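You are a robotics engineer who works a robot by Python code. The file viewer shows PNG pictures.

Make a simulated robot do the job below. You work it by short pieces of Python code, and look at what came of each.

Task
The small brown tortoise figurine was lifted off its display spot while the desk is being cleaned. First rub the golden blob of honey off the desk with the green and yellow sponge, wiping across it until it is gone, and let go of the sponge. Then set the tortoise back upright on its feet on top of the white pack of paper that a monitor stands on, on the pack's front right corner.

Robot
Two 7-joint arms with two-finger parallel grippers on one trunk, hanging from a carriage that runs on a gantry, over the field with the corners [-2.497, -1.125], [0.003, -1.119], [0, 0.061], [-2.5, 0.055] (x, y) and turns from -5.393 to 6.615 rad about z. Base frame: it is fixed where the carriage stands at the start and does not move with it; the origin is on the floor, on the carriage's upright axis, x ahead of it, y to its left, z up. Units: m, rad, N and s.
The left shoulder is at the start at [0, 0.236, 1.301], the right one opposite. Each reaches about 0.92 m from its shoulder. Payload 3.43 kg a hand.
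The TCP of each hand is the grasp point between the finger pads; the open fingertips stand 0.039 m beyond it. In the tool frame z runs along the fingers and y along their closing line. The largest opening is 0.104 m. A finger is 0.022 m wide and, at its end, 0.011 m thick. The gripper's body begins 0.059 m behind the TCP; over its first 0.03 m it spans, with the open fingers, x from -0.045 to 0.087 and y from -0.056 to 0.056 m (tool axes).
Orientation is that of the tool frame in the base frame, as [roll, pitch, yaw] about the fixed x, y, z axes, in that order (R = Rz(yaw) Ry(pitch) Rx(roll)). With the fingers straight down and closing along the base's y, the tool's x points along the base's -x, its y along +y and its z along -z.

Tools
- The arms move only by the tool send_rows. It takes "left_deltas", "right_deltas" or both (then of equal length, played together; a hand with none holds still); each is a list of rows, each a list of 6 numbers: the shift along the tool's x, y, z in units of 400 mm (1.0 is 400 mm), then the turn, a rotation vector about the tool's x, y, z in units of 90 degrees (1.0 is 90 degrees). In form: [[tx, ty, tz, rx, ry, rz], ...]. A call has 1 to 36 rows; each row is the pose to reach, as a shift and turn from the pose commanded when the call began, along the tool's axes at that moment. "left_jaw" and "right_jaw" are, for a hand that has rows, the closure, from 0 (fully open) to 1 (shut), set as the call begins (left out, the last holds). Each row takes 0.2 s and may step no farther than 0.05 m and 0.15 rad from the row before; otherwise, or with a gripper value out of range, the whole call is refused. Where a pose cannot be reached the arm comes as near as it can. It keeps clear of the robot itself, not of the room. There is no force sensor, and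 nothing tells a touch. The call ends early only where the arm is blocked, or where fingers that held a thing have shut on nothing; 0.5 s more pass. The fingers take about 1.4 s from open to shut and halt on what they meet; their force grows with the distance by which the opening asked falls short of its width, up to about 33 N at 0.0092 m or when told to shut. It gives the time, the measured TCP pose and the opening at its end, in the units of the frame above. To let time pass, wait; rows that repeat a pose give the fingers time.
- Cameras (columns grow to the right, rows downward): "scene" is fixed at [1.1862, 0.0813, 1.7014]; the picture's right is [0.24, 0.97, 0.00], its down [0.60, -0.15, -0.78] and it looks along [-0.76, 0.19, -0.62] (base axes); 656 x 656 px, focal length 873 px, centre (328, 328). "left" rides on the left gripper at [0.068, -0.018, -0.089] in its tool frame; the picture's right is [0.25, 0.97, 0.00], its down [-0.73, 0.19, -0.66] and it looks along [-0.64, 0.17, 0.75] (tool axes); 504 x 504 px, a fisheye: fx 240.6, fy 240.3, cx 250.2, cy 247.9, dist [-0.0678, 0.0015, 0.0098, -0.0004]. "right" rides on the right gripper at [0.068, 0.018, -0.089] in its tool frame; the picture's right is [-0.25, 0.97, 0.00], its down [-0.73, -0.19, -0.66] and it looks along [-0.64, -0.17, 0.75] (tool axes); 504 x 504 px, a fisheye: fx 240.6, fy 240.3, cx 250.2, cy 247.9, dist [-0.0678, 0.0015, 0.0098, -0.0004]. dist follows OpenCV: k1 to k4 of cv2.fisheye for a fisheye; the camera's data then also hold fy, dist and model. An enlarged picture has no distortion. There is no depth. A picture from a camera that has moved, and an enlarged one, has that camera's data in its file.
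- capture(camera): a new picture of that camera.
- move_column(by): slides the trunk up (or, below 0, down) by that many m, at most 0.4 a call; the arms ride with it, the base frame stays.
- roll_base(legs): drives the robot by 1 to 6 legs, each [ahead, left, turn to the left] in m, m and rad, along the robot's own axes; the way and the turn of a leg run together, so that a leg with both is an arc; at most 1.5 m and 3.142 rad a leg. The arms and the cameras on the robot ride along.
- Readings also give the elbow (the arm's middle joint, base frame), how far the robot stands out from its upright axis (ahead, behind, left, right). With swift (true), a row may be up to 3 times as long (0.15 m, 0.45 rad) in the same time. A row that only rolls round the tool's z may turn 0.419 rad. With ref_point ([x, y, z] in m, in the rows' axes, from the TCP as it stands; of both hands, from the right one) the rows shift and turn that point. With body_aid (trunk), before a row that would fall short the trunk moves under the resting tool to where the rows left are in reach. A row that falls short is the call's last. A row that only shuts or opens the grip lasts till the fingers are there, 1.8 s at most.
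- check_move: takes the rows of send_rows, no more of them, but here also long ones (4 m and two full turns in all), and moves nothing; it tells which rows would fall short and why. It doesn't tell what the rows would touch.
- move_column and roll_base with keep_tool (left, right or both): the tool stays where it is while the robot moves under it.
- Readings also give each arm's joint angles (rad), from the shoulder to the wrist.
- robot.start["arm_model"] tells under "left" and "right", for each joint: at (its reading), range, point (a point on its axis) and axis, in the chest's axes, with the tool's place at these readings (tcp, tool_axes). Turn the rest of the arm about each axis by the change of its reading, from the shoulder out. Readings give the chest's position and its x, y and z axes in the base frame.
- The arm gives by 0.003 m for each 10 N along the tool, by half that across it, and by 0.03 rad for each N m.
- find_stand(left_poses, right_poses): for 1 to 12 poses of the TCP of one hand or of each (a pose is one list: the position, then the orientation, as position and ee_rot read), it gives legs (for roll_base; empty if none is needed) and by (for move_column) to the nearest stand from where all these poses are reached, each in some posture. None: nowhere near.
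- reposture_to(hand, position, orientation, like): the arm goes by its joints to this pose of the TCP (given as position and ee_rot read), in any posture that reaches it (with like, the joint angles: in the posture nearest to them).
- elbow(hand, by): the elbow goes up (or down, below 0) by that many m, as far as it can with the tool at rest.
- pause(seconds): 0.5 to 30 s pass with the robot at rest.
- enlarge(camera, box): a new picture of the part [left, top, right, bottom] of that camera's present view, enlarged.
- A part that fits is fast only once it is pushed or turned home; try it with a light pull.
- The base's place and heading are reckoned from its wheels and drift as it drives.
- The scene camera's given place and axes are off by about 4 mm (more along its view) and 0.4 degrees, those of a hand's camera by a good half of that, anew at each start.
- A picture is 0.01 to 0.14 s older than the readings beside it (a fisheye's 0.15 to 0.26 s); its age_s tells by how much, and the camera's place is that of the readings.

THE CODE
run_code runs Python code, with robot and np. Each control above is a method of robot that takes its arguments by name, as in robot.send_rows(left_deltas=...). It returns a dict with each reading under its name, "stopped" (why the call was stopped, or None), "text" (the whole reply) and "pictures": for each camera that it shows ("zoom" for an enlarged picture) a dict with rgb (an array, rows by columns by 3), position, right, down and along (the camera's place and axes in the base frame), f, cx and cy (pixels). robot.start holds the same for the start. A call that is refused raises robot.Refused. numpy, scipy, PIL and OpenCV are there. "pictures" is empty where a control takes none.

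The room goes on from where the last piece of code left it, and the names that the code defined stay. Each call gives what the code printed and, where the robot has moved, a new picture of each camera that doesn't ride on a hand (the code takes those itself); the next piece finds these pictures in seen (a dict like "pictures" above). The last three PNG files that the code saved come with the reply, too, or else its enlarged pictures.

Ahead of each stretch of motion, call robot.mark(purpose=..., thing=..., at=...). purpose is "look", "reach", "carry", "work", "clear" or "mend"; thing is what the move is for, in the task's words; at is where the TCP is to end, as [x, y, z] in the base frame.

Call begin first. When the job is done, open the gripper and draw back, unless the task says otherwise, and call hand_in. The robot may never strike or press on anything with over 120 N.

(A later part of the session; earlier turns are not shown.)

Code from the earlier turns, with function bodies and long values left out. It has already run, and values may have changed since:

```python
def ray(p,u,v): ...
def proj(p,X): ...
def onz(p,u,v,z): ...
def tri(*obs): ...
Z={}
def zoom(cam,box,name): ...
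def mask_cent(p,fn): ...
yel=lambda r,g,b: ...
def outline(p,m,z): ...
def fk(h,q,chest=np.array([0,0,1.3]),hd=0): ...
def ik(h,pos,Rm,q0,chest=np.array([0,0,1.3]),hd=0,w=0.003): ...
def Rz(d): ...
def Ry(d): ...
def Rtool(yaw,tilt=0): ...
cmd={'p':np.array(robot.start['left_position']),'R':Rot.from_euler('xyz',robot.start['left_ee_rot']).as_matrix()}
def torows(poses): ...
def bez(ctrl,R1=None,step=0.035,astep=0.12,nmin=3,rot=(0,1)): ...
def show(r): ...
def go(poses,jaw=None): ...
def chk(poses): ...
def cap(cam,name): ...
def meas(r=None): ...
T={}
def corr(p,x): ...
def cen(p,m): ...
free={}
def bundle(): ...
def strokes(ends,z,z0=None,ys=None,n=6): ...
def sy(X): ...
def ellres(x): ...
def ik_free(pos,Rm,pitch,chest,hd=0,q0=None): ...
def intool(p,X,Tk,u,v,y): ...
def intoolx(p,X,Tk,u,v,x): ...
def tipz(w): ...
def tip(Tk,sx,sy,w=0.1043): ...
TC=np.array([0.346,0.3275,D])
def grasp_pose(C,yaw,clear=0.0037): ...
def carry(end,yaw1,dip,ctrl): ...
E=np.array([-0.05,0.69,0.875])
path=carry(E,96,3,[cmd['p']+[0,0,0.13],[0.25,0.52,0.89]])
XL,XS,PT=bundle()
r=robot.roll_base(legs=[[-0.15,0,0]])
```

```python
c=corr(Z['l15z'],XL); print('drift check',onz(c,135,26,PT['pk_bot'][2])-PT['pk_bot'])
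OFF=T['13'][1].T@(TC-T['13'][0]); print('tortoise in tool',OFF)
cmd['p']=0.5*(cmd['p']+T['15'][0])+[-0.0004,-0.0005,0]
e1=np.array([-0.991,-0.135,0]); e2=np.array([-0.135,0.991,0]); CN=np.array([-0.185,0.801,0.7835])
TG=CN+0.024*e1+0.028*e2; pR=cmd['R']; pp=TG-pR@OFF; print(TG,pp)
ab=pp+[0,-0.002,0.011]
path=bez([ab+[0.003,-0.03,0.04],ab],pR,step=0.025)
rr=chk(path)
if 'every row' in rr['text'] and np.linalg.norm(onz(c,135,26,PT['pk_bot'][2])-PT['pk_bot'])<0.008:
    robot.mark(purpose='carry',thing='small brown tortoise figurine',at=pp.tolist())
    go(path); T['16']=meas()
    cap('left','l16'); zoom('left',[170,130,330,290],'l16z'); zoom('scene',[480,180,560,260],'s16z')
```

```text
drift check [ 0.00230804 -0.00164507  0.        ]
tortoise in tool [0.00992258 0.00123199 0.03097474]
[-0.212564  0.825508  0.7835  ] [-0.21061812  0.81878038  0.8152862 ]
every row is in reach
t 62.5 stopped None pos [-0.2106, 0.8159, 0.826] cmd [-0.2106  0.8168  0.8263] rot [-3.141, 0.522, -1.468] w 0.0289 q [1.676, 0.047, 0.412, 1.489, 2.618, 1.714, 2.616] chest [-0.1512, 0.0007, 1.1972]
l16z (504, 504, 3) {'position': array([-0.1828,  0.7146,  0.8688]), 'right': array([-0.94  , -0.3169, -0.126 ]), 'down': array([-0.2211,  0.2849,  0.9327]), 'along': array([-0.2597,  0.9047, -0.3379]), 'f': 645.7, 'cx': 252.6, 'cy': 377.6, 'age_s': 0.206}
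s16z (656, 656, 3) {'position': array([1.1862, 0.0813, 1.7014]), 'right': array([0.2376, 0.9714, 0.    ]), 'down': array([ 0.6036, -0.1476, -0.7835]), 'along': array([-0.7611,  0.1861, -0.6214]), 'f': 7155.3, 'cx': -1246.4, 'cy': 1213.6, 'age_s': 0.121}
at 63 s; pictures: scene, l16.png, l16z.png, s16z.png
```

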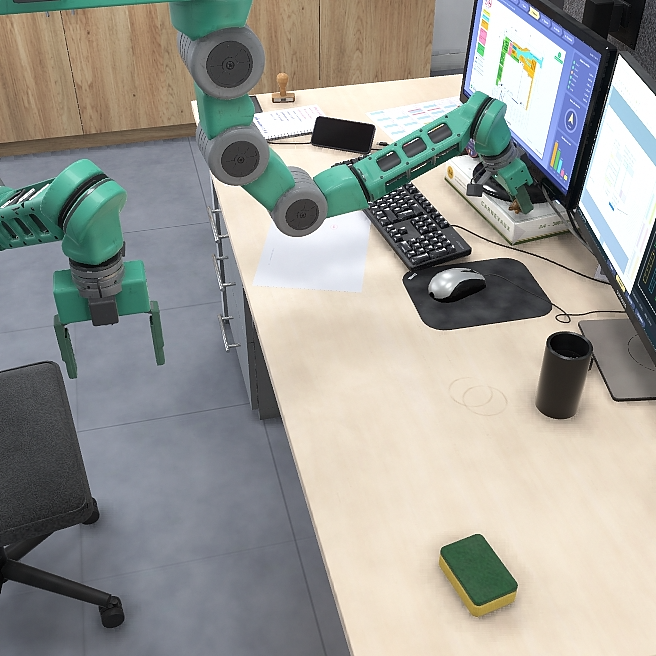

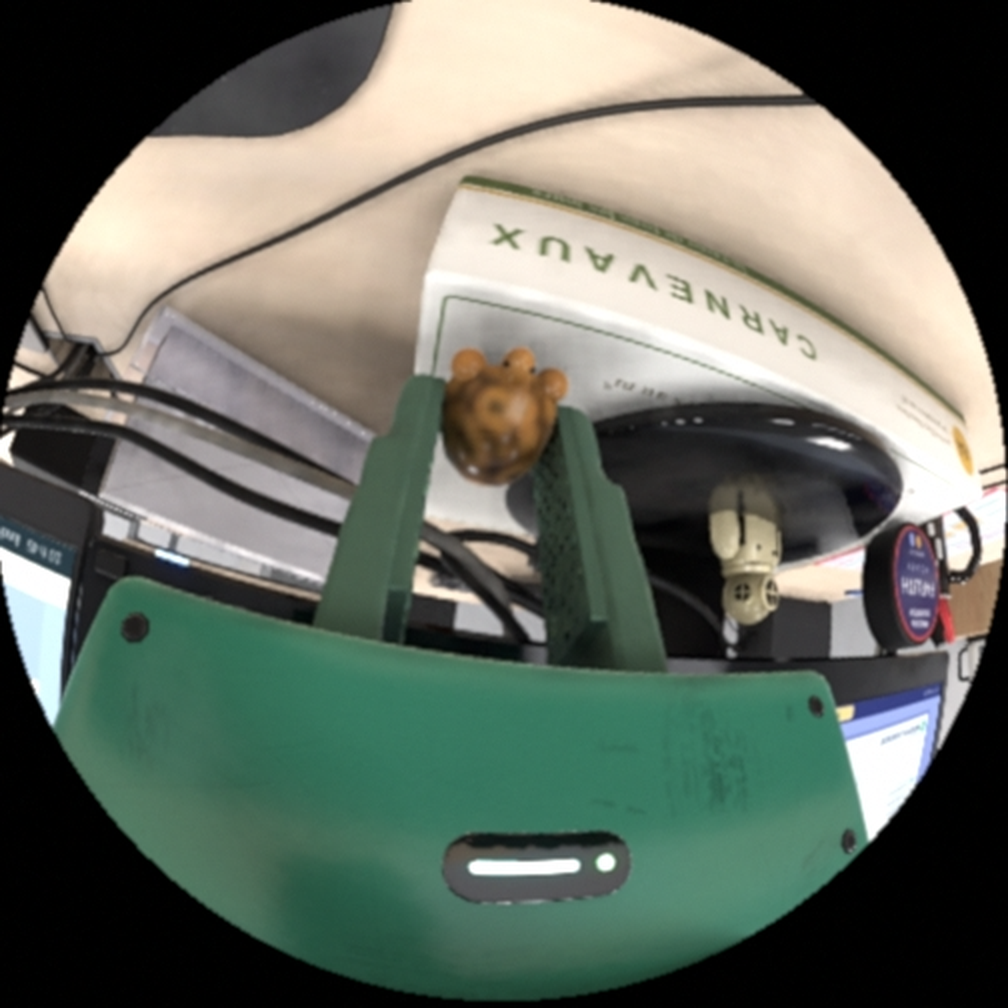

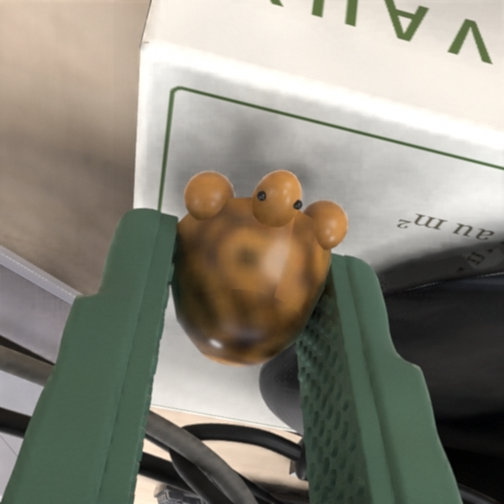

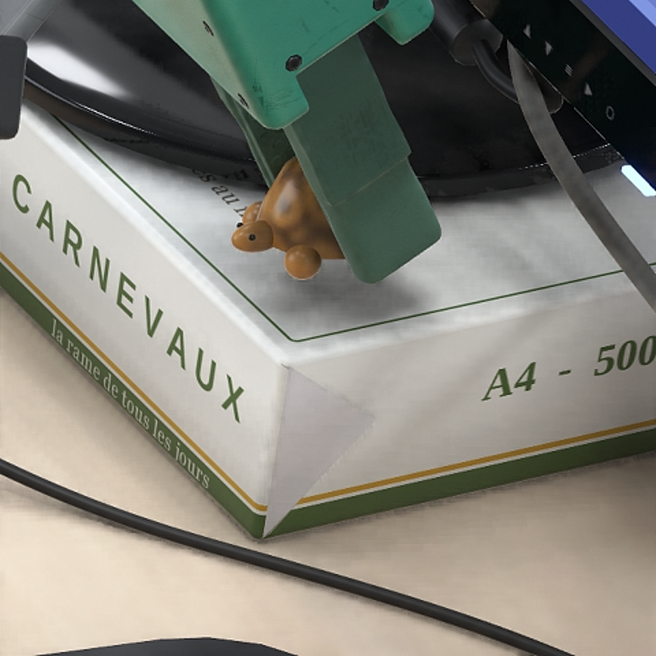

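```python
c=corr(Z['l16z'],XL); s=corr(Z['s16z'],XS)
ln=tri((c,174,88),(s,294,341)); eL=tri((c,261.5,195.5),(s,252,237)); eR=tri((c,297.5,204.5),(s,239,225)); ft=tri((c,209,196),(s,302,262))
print('line',ln,'\neyeL',eL,'\neyeR',eR,'\nfoot',ft)
print('eye above top',eL[0][2]-ln[0][2],'foot centre above top',ft[0][2]-ln[0][2])
print('on desk: eye',tri((corr(Z['l12z'],XL),265.5,143),(corr(Z['s12z'],XS),373,287))[0],'foot radius',25/645.7*np.linalg.norm(ft[0]-c['position'])*0.94)
cur=T['16'][0]+T['16'][1]@OFF; print('centre',cur,'from line corner',(cur-ln[0])@e1,(cur-ln[0])@e2,'foot',(ft[0]-ln[0])@e1,(ft[0]-ln[0])@e2)
print('edge',(onz(c,134,205,ln[0][2]-0.001)-ln[0])@e1,(onz(c,300,85,ln[0][2]-0.001)-ln[0])@e2)
for uv in [(385,295),(450,280),(265,368)]: print('disc',onz(c,*uv,ln[0][2]+0.002)-cur)
```

```text
line (array([-0.18997027,  0.80364715,  0.78293315]), [0.00010875501126600595, 0.000108755011266006]) 
eyeL (array([-0.20655939,  0.7967615 ,  0.80362514]), [7.906667930855196e-05, 7.906667930857802e-05]) 
eyeR (array([-0.21247843,  0.79585278,  0.80377194]), [3.709027439054152e-05, 3.709027439060376e-05]) 
foot (array([-0.20002952,  0.80780304,  0.79892781]), [8.368107306074183e-06, 8.368107306374344e-06])
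eye above top 0.02069199143799272 foot centre above top 0.015994660957831974
on desk: eye [0.33187113 0.34824577 0.73619758] foot radius 0.004296229705312564
centre [-0.2125095   0.82258303  0.79420219] from line corner 0.01978002963197798 0.02180825034060467 foot 0.009407667209220925 0.005476478522090334
edge -0.006252003354607008 -0.006899045302803143
disc [-0.04386898  0.0240067  -0.00926904]
disc [-0.05298799  0.00880383 -0.00926904]
disc [-0.03625509  0.09497465 -0.00926904]
at 63 s; pictures: none, as the robot has not moved
```

```python
pp=cmd['p']+[0,0.0005,-0.0122]
robot.mark(purpose='carry',thing='small brown tortoise figurine',at=pp.tolist())
go(bez([pp],pR,step=0.005)); T['17']=meas()
zoom('left',[170,130,330,290],'l17z'); zoom('scene',[480,180,560,260],'s17z')
```

```text
t 63.8 stopped None pos [-0.2109, 0.817, 0.8148] cmd [-0.2106  0.8173  0.8141] rot [-3.141, 0.523, -1.468] w 0.0289 q [1.672, 0.047, 0.396, 1.478, 2.632, 1.679, 2.635] chest [-0.1513, 0.0007, 1.1972]
l17z (504, 504, 3) {'position': array([-0.1817,  0.7147,  0.8578]), 'right': array([-0.9403, -0.3163, -0.1258]), 'down': array([-0.2204,  0.2843,  0.9331]), 'along': array([-0.2593,  0.9051, -0.337 ]), 'f': 645.7, 'cx': 252.6, 'cy': 377.6, 'age_s': 0.186}
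s17z (656, 656, 3) {'position': array([1.1862, 0.0813, 1.7014]), 'right': array([0.2376, 0.9714, 0.    ]), 'down': array([ 0.6036, -0.1476, -0.7835]), 'along': array([-0.7611,  0.1861, -0.6214]), 'f': 7155.3, 'cx': -1246.4, 'cy': 1213.6, 'age_s': 0.102}
at 64 s; pictures: scene, l17z.png, s17z.png
```

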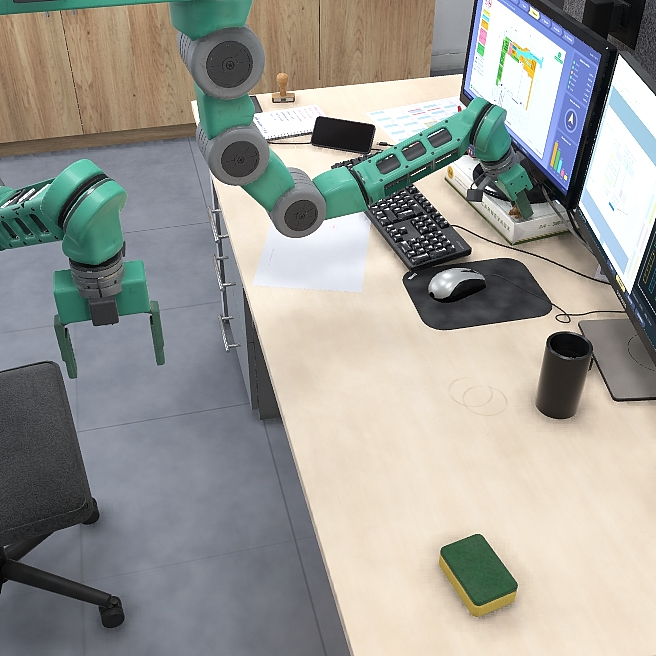

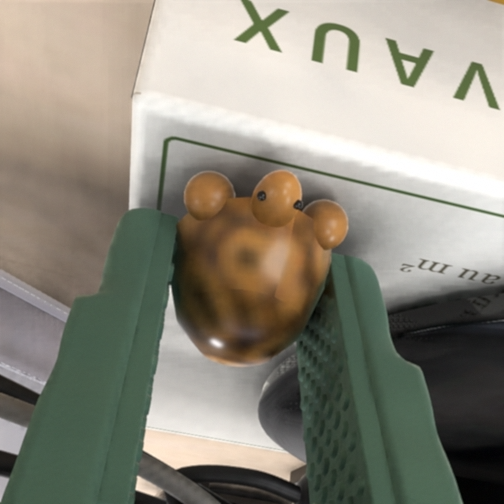

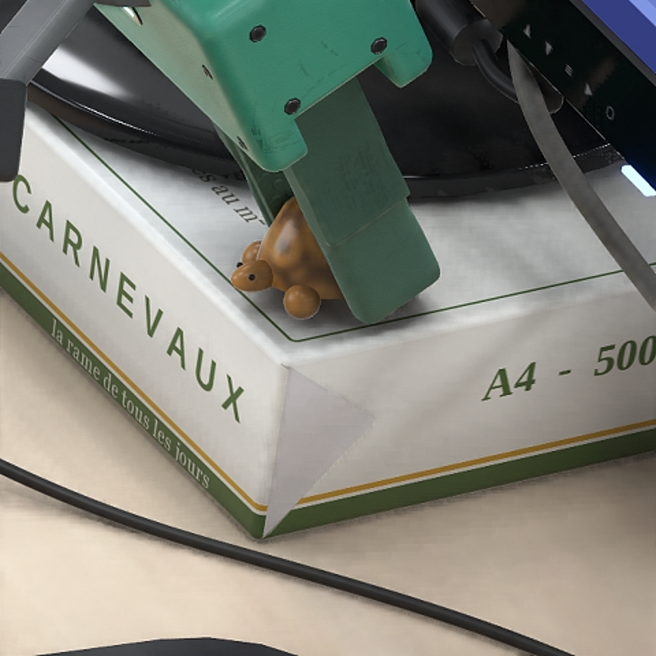

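```python
c=corr(Z['l17z'],XL); s=corr(Z['s17z'],XS)
ln=tri((c,166.5,138),(s,294,341)); ft=tri((c,209,196),(s,301,302)); gap=ft[0][2]-ln[0][2]-0.0043; print(ln,ft,gap)
if gap<0.0015:
    robot.mark(purpose='clear',thing='small brown tortoise figurine',at=[-0.2,0.68,0.93])
    go([(pp,pR)],jaw=1-0.042/0.104)
    zoom('left',[170,130,330,290],'l18z'); zoom('scene',[480,180,560,260],'s18z')
```

```text
(array([-0.18938852,  0.80327023,  0.78316061]), [0.0002760905584229654, 0.0002760905584228701]) (array([-0.19905606,  0.80862507,  0.78782557]), [0.000219696966783652, 0.0002196969667837219]) 0.00036496102959812475
t 64.5 stopped None pos [-0.2109, 0.817, 0.8147] cmd [-0.2106  0.8173  0.8141] rot [-3.141, 0.523, -1.468] w 0.0425 q [1.672, 0.047, 0.396, 1.478, 2.632, 1.677, 2.635] chest [-0.1513, 0.0007, 1.1972]
l18z (504, 504, 3) {'position': array([-0.1817,  0.7147,  0.8578]), 'right': array([-0.9403, -0.3163, -0.1258]), 'down': array([-0.2204,  0.2842,  0.9331]), 'along': array([-0.2593,  0.9052, -0.3368]), 'f': 645.7, 'cx': 252.6, 'cy': 377.6, 'age_s': 0.201}
s18z (656, 656, 3) {'position': array([1.1862, 0.0813, 1.7014]), 'right': array([0.2376, 0.9714, 0.    ]), 'down': array([ 0.6036, -0.1476, -0.7835]), 'along': array([-0.7611,  0.1861, -0.6214]), 'f': 7155.3, 'cx': -1246.4, 'cy': 1213.6, 'age_s': 0.116}
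at 65 s; pictures: scene, l18z.png, s18z.png
```

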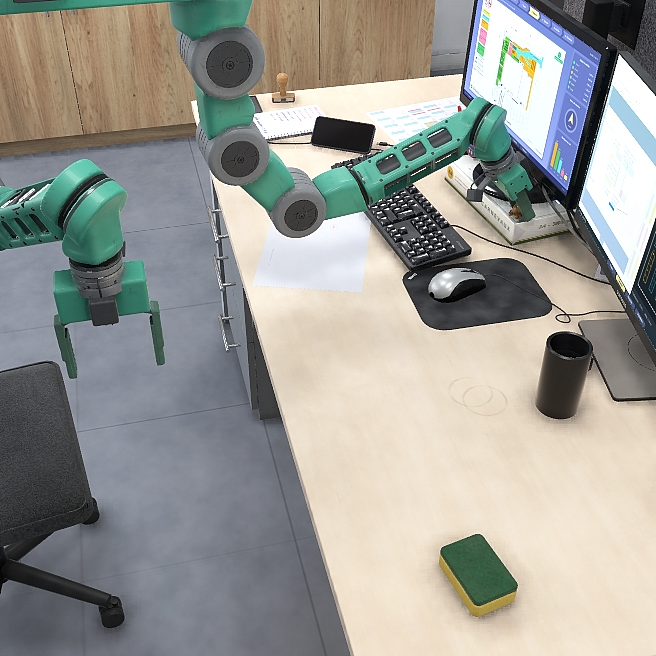

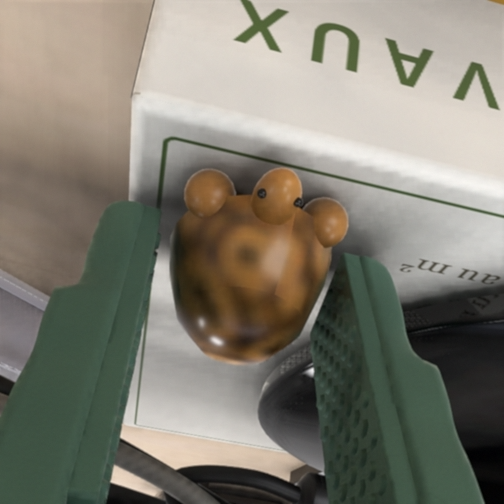

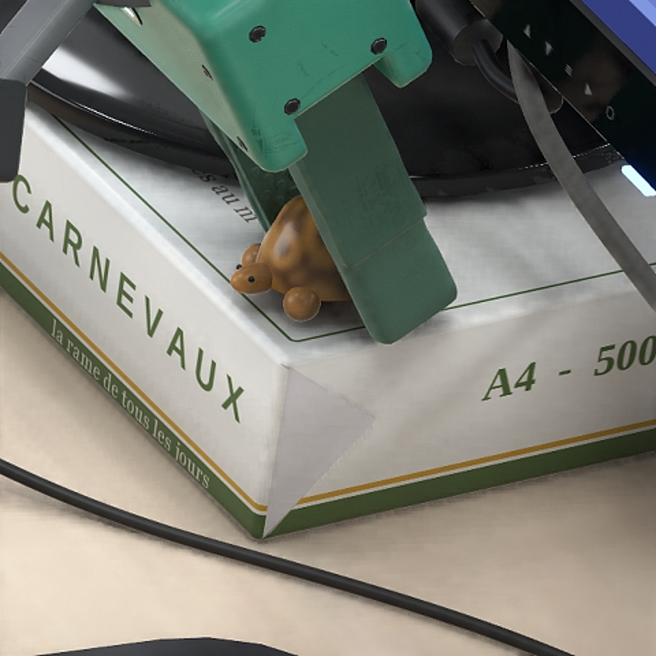

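```python
m=pp-0.06*pR[:,2]; E=np.array([-0.195,0.67,0.94])
robot.mark(purpose='clear',thing='small brown tortoise figurine',at=E.tolist())
go(bez([m],pR,step=0.025))
path=bez([m-0.05*pR[:,2],E],pR,step=0.035); rr=chk(path)
if 'every row' in rr['text']: go(path,jaw=0)
zoom('left',[190,110,310,230],'l19z'); zoom('scene',[465,160,575,270],'s19z'); zoom('scene',[300,320,460,480],'s19h')
```

```text
t 65.7 stopped None pos [-0.2068, 0.7873, 0.8667] cmd [-0.2075  0.7874  0.866 ] rot [-3.141, 0.523, -1.468] w 0.0425 q [1.67, -0.038, 0.49, 1.611, 2.545, 1.869, 2.55] chest [-0.1512, 0.0008, 1.1972]
every row is in reach
t 67.4 stopped None pos [-0.1954, 0.6711, 0.942] cmd [-0.195  0.67   0.94 ] rot [3.14, 0.521, -1.469] w 0.1037 q [1.67, -0.372, 0.677, 2.0, 2.342, 2.232, 2.344] chest [-0.1513, 0.0007, 1.1972]
l19z (504, 504, 3) {'position': array([-0.1669,  0.5689,  0.9852]), 'right': array([-0.9406, -0.3158, -0.1246]), 'down': array([-0.2191,  0.2841,  0.9334]), 'along': array([-0.2593,  0.9053, -0.3364]), 'f': 822.5, 'cx': 252.8, 'cy': 565.5, 'age_s': 0.177}
s19z (656, 656, 3) {'position': array([1.1862, 0.0813, 1.7014]), 'right': array([0.2376, 0.9714, 0.    ]), 'down': array([ 0.6036, -0.1476, -0.7835]), 'along': array([-0.7611,  0.1861, -0.6214]), 'f': 5203.9, 'cx': -817.0, 'cy': 1001.9, 'age_s': 0.093}
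s19h (656, 656, 3) {'position': array([1.1862, 0.0813, 1.7014]), 'right': array([0.2376, 0.9714, 0.    ]), 'down': array([ 0.6036, -0.1476, -0.7835]), 'along': array([-0.7611,  0.1861, -0.6214]), 'f': 3577.7, 'cx': 114.8, 'cy': 32.8, 'age_s': 0.093}
at 67 s; pictures: scene, l19z.png, s19z.png, s19h.png
```

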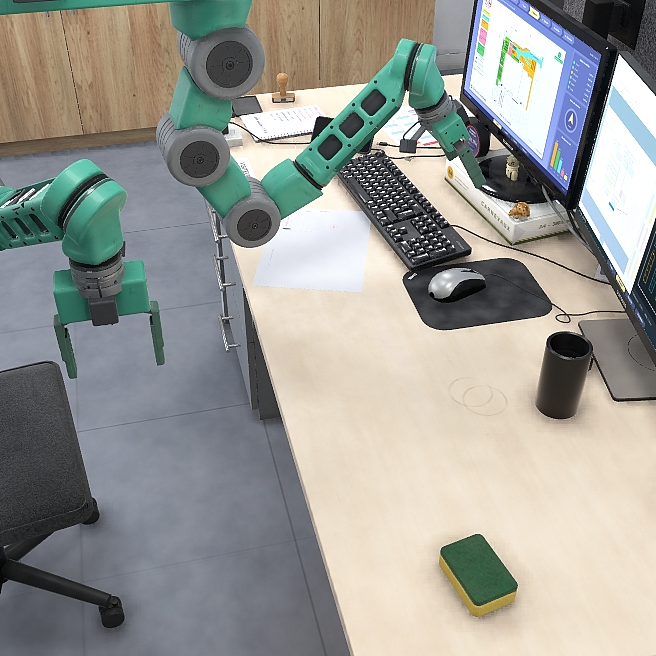

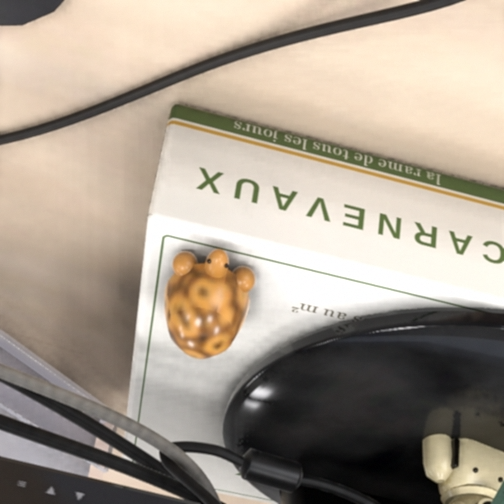

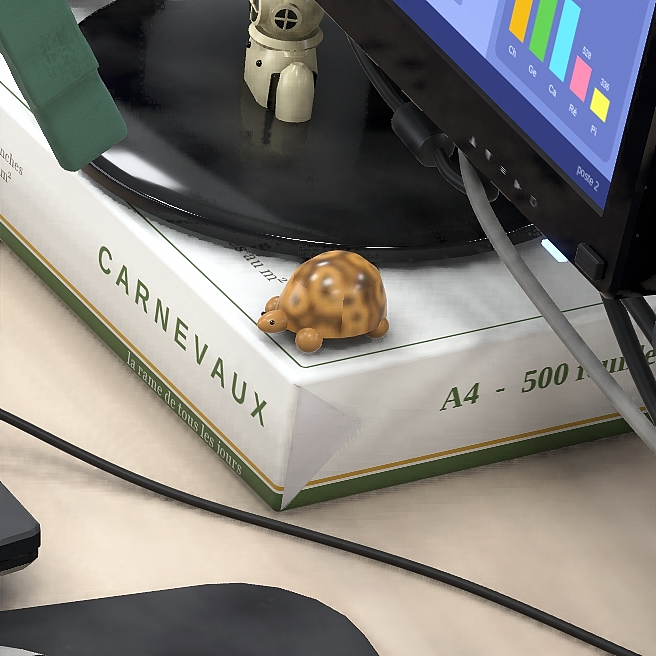

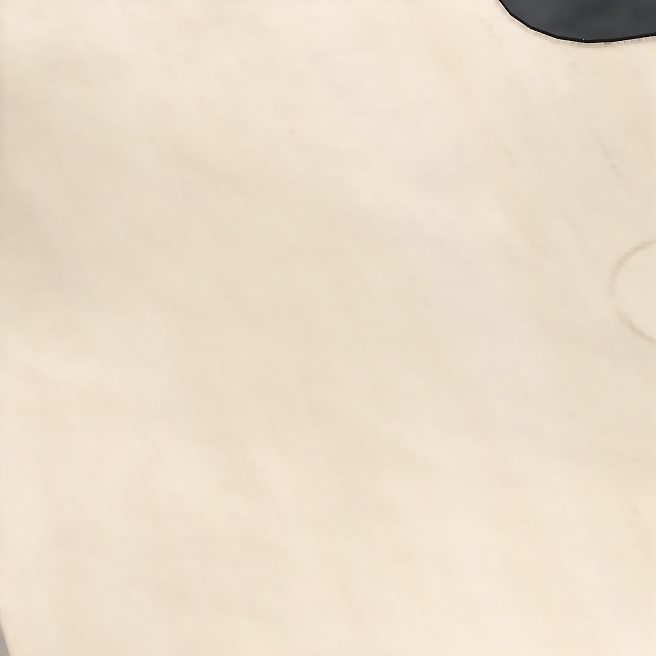

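Request:
hand_in()

```text
Handed in.
```

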